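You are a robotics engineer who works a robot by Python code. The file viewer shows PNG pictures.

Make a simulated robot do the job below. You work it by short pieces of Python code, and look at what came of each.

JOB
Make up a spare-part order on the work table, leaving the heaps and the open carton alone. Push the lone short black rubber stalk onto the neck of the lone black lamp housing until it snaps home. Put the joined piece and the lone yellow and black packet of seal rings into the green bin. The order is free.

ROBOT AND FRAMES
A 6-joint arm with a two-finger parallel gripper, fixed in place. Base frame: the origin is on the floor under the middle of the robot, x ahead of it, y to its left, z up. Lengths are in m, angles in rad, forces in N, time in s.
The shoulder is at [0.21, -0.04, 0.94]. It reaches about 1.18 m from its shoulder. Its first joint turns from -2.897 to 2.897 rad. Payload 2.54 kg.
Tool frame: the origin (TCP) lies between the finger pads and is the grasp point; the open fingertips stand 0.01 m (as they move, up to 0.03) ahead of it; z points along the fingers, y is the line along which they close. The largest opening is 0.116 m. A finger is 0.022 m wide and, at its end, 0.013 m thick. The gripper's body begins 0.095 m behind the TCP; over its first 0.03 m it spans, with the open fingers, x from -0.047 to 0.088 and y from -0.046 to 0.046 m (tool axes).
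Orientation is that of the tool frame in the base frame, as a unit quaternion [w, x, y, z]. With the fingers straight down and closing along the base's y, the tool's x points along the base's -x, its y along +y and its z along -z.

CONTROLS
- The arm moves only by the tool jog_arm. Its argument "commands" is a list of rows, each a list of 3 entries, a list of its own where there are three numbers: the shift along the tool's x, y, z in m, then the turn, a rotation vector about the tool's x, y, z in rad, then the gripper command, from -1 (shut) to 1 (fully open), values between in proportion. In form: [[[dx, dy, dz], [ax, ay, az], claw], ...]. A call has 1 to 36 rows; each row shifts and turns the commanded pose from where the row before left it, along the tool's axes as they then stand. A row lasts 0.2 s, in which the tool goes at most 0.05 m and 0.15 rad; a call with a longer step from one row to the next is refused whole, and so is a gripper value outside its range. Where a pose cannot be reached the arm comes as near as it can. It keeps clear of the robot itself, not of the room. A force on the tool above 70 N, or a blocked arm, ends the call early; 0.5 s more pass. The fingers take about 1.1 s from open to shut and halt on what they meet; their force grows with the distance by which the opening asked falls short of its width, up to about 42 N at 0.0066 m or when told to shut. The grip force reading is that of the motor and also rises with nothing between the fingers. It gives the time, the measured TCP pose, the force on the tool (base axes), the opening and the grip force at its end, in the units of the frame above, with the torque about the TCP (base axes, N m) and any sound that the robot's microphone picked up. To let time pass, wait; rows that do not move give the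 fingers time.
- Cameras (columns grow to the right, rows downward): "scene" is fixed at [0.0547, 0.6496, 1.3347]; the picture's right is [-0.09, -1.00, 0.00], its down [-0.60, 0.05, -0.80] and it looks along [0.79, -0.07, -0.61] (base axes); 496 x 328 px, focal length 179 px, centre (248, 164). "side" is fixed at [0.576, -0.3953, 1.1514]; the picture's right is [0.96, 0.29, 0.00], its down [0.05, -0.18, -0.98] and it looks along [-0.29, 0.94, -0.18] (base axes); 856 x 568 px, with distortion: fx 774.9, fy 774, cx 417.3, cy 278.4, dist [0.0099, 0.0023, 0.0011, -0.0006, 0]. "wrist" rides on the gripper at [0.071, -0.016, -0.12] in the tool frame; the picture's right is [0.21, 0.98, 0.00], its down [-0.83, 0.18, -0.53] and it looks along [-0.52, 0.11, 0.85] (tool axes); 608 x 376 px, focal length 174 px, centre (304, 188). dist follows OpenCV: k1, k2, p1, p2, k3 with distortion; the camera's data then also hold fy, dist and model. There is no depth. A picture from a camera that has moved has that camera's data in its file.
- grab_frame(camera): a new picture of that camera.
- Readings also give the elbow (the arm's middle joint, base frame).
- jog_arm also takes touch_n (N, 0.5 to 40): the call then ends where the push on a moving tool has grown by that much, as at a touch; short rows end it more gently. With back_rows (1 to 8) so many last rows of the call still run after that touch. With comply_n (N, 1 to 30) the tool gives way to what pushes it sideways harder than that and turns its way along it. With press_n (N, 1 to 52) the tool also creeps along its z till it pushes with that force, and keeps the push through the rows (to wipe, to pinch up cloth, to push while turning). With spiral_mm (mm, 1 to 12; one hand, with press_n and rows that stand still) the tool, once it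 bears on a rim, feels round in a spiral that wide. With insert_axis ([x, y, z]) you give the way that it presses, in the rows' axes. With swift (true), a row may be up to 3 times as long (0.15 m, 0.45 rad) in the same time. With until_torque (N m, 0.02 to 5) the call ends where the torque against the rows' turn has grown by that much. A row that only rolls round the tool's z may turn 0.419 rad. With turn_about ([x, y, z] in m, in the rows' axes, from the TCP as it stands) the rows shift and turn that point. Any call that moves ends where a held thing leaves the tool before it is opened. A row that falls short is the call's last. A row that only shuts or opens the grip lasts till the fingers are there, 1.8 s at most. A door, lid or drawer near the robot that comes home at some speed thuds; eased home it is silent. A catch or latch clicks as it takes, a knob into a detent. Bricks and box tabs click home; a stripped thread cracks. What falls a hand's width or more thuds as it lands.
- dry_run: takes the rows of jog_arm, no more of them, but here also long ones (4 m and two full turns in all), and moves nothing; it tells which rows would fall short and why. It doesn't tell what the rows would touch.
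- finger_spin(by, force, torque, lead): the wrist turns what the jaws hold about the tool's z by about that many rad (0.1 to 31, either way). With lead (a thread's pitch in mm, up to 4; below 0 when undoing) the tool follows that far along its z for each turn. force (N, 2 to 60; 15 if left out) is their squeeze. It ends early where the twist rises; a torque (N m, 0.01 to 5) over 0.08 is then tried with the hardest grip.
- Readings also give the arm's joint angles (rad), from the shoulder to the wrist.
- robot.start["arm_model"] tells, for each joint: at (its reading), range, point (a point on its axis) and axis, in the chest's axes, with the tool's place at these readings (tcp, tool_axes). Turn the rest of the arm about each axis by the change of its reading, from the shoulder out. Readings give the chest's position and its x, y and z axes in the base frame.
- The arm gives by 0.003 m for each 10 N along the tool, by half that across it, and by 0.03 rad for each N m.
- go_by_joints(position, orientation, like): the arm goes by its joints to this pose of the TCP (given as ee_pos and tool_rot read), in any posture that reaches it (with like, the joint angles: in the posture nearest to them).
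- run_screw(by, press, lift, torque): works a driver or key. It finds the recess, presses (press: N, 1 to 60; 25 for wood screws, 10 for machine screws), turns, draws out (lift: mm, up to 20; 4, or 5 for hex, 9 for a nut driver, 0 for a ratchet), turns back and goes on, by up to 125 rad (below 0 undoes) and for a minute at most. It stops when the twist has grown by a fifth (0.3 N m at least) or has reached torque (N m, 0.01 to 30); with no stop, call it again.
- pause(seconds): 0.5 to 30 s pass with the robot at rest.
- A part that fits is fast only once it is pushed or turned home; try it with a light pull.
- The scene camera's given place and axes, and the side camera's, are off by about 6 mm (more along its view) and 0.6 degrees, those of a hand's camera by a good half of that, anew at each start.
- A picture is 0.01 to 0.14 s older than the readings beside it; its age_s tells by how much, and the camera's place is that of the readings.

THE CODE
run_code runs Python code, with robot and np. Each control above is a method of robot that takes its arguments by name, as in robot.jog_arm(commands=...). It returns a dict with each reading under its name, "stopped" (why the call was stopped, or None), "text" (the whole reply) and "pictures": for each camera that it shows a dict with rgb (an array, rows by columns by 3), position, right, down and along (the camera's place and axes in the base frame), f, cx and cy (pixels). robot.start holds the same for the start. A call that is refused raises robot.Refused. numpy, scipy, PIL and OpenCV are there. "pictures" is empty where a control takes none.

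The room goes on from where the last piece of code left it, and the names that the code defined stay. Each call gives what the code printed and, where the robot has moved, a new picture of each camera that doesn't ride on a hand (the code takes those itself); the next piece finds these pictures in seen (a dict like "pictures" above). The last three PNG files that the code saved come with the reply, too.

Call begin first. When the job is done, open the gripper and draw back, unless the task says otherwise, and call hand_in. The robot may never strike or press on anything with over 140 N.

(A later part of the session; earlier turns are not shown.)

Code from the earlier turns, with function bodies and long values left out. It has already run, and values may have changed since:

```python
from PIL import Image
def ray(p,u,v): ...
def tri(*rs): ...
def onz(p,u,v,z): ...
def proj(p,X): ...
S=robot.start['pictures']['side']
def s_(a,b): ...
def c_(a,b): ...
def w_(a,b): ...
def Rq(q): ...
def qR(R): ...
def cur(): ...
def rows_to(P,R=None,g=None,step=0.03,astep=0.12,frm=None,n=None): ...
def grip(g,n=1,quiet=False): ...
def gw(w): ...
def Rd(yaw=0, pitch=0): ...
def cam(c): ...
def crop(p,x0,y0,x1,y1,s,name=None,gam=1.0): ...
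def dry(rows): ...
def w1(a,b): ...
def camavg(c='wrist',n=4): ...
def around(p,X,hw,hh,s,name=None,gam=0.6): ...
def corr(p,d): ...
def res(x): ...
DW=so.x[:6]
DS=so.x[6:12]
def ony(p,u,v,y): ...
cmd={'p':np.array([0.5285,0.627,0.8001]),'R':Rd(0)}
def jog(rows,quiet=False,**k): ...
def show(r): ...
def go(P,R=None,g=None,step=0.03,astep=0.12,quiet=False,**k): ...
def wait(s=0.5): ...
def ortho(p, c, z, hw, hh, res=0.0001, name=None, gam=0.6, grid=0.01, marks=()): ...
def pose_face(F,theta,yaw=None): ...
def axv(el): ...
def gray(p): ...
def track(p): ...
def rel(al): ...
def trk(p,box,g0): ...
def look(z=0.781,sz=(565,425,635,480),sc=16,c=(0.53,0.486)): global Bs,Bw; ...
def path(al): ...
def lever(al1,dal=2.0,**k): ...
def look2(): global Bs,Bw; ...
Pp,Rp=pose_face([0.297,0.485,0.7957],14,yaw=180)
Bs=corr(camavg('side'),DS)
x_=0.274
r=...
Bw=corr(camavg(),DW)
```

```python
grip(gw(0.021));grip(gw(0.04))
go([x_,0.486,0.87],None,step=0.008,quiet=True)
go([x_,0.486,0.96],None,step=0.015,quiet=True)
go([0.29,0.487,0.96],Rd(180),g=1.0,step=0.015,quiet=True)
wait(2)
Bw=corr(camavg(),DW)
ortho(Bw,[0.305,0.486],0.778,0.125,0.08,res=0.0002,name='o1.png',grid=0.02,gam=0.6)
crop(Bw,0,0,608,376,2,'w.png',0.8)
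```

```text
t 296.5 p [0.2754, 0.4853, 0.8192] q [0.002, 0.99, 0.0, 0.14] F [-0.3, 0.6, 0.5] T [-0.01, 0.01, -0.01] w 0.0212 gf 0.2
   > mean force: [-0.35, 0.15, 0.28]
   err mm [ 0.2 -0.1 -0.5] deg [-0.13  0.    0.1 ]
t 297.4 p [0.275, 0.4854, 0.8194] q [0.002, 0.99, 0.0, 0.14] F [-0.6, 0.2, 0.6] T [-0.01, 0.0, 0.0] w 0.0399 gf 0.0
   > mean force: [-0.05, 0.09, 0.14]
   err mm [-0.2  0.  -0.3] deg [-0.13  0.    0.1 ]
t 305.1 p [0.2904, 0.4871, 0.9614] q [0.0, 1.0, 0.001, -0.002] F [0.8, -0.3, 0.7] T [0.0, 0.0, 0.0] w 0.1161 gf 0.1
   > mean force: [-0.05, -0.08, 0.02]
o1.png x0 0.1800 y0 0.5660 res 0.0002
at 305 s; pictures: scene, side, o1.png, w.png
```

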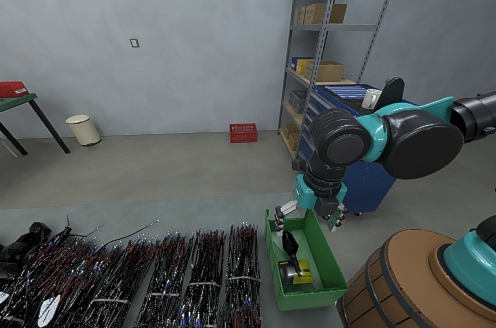

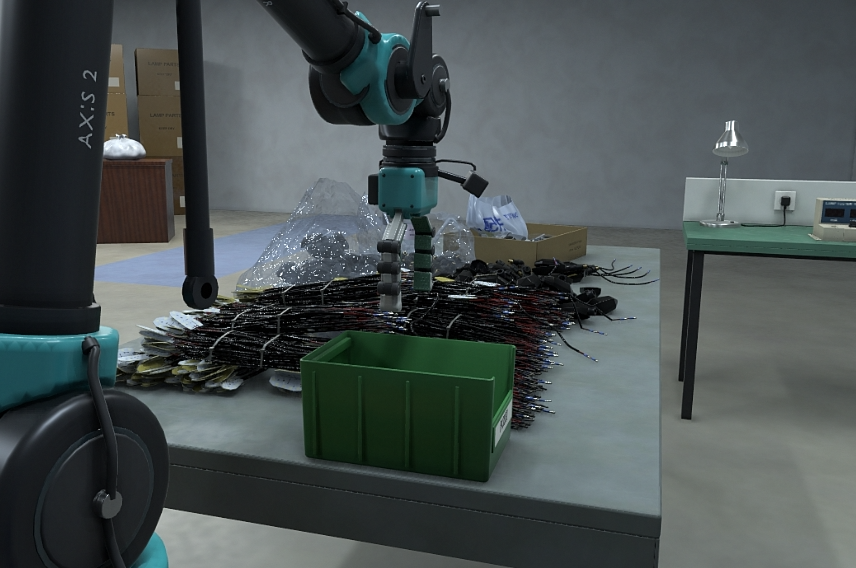

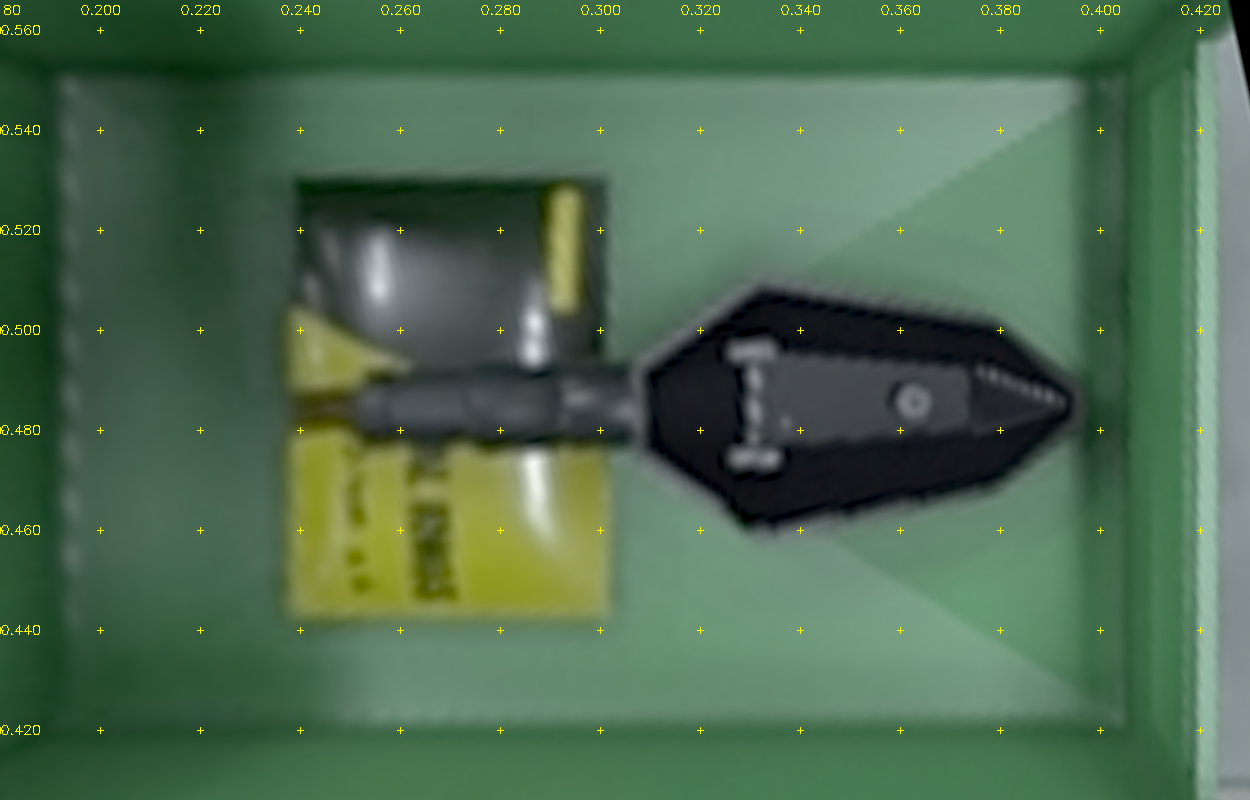

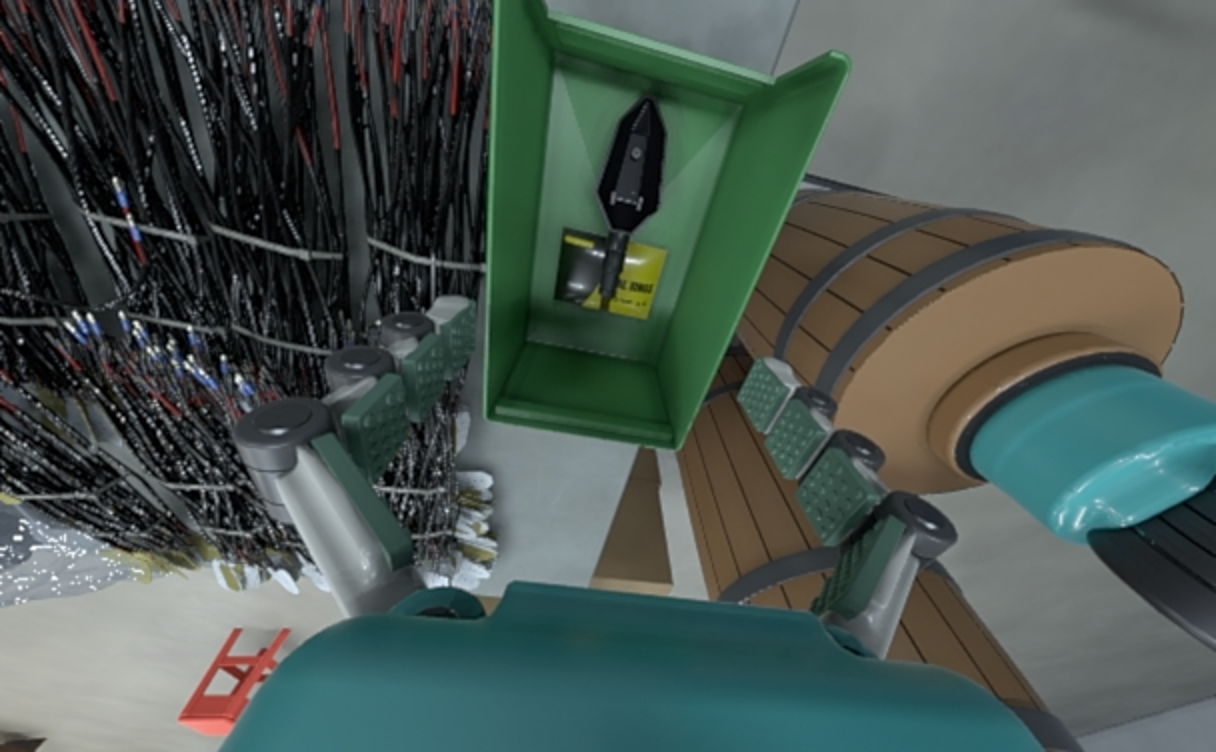

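```python
go([0.33,0.46,1.08],Rd(180),step=0.02,quiet=True)
go([0.48,0.15,1.14],Rd(60),step=0.025,astep=0.1,quiet=True)
go([0.48,0.08,1.137],Rd(0),step=0.025,astep=0.1,quiet=True)
wait(2)
E=camavg('side',4);Cn=camavg('scene',4)
print('bin px vs start',trk(E,(295,345,500,485),gray(S)))
M=Image.new('RGB',(1200,1320))
M.paste(crop(S,80,170,680,500,2,None,0.8),(0,0));M.paste(crop(E,80,170,680,500,2,None,0.8),(0,660));M.save('cmp.png')
crop(Cn,190,180,360,320,6,'c.png',0.8)
```

```text
t 316.8 p [0.4825, 0.0791, 1.1367] q [-0.002, -0.003, 1.0, 0.003] F [-0.7, 0.1, -0.4] T [0.01, 0.02, 0.0] w 0.1161 gf 0.1
   > mean force: [0.03, 0.16, 0.14]
bin px vs start [-2.6789 -0.2987]
at 317 s; pictures: scene, side, cmp.png, c.png
```

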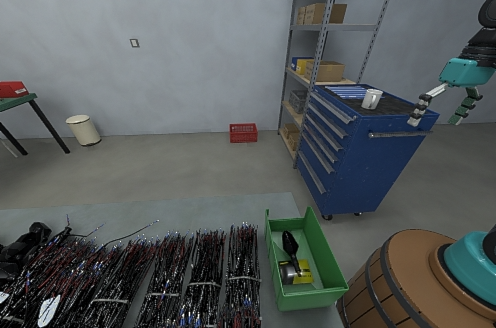

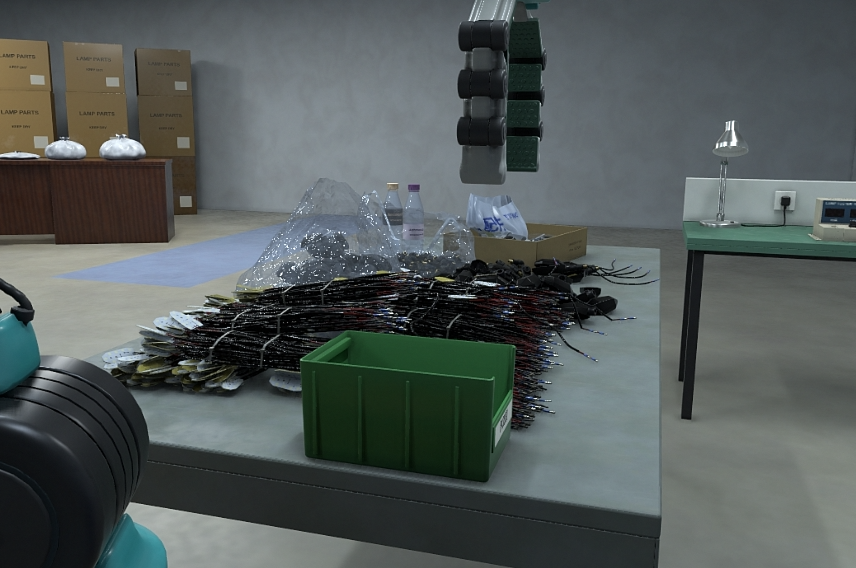

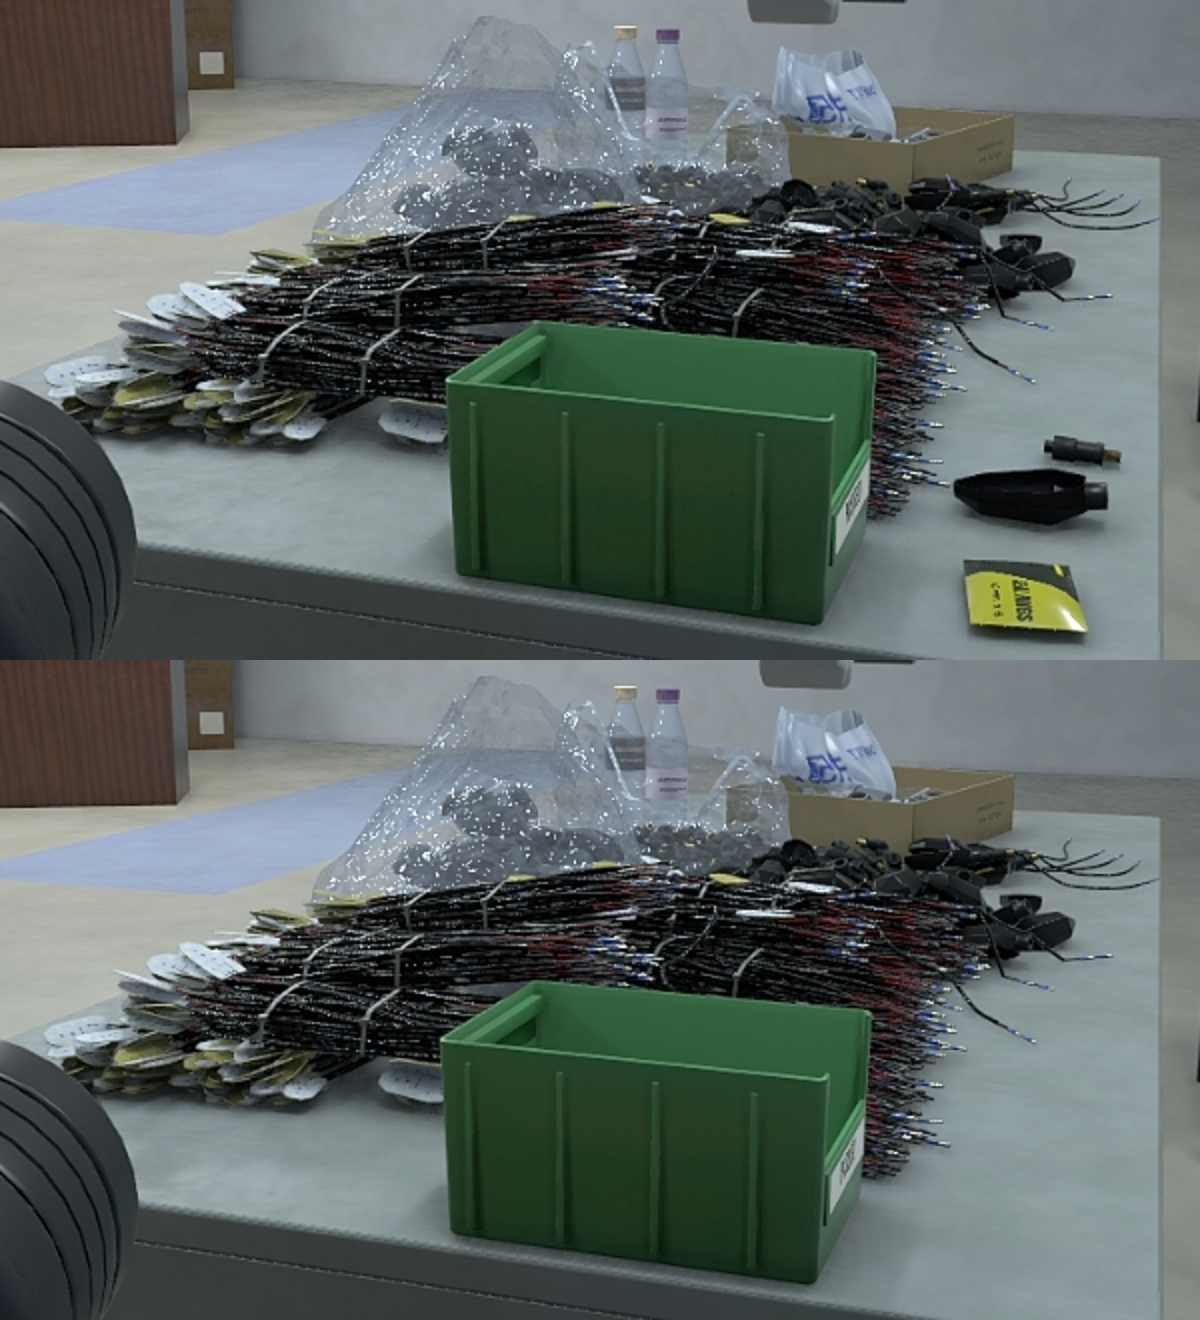

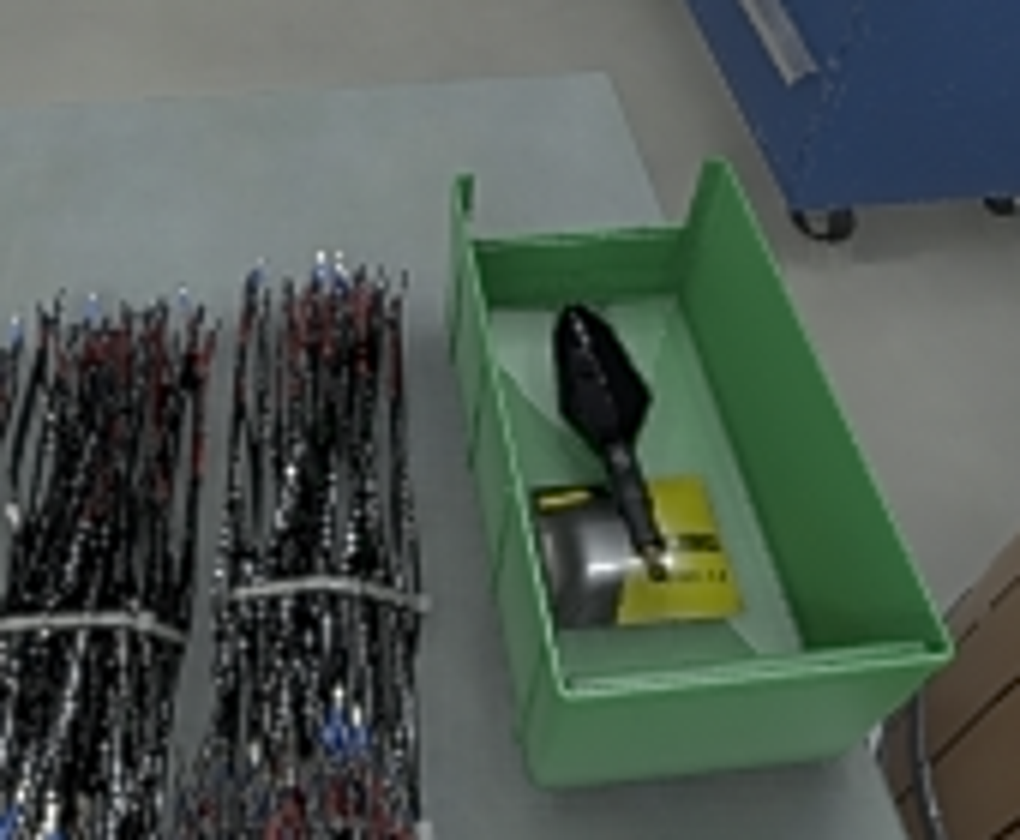

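Request:
hand_in()

```text
Handed in.
```

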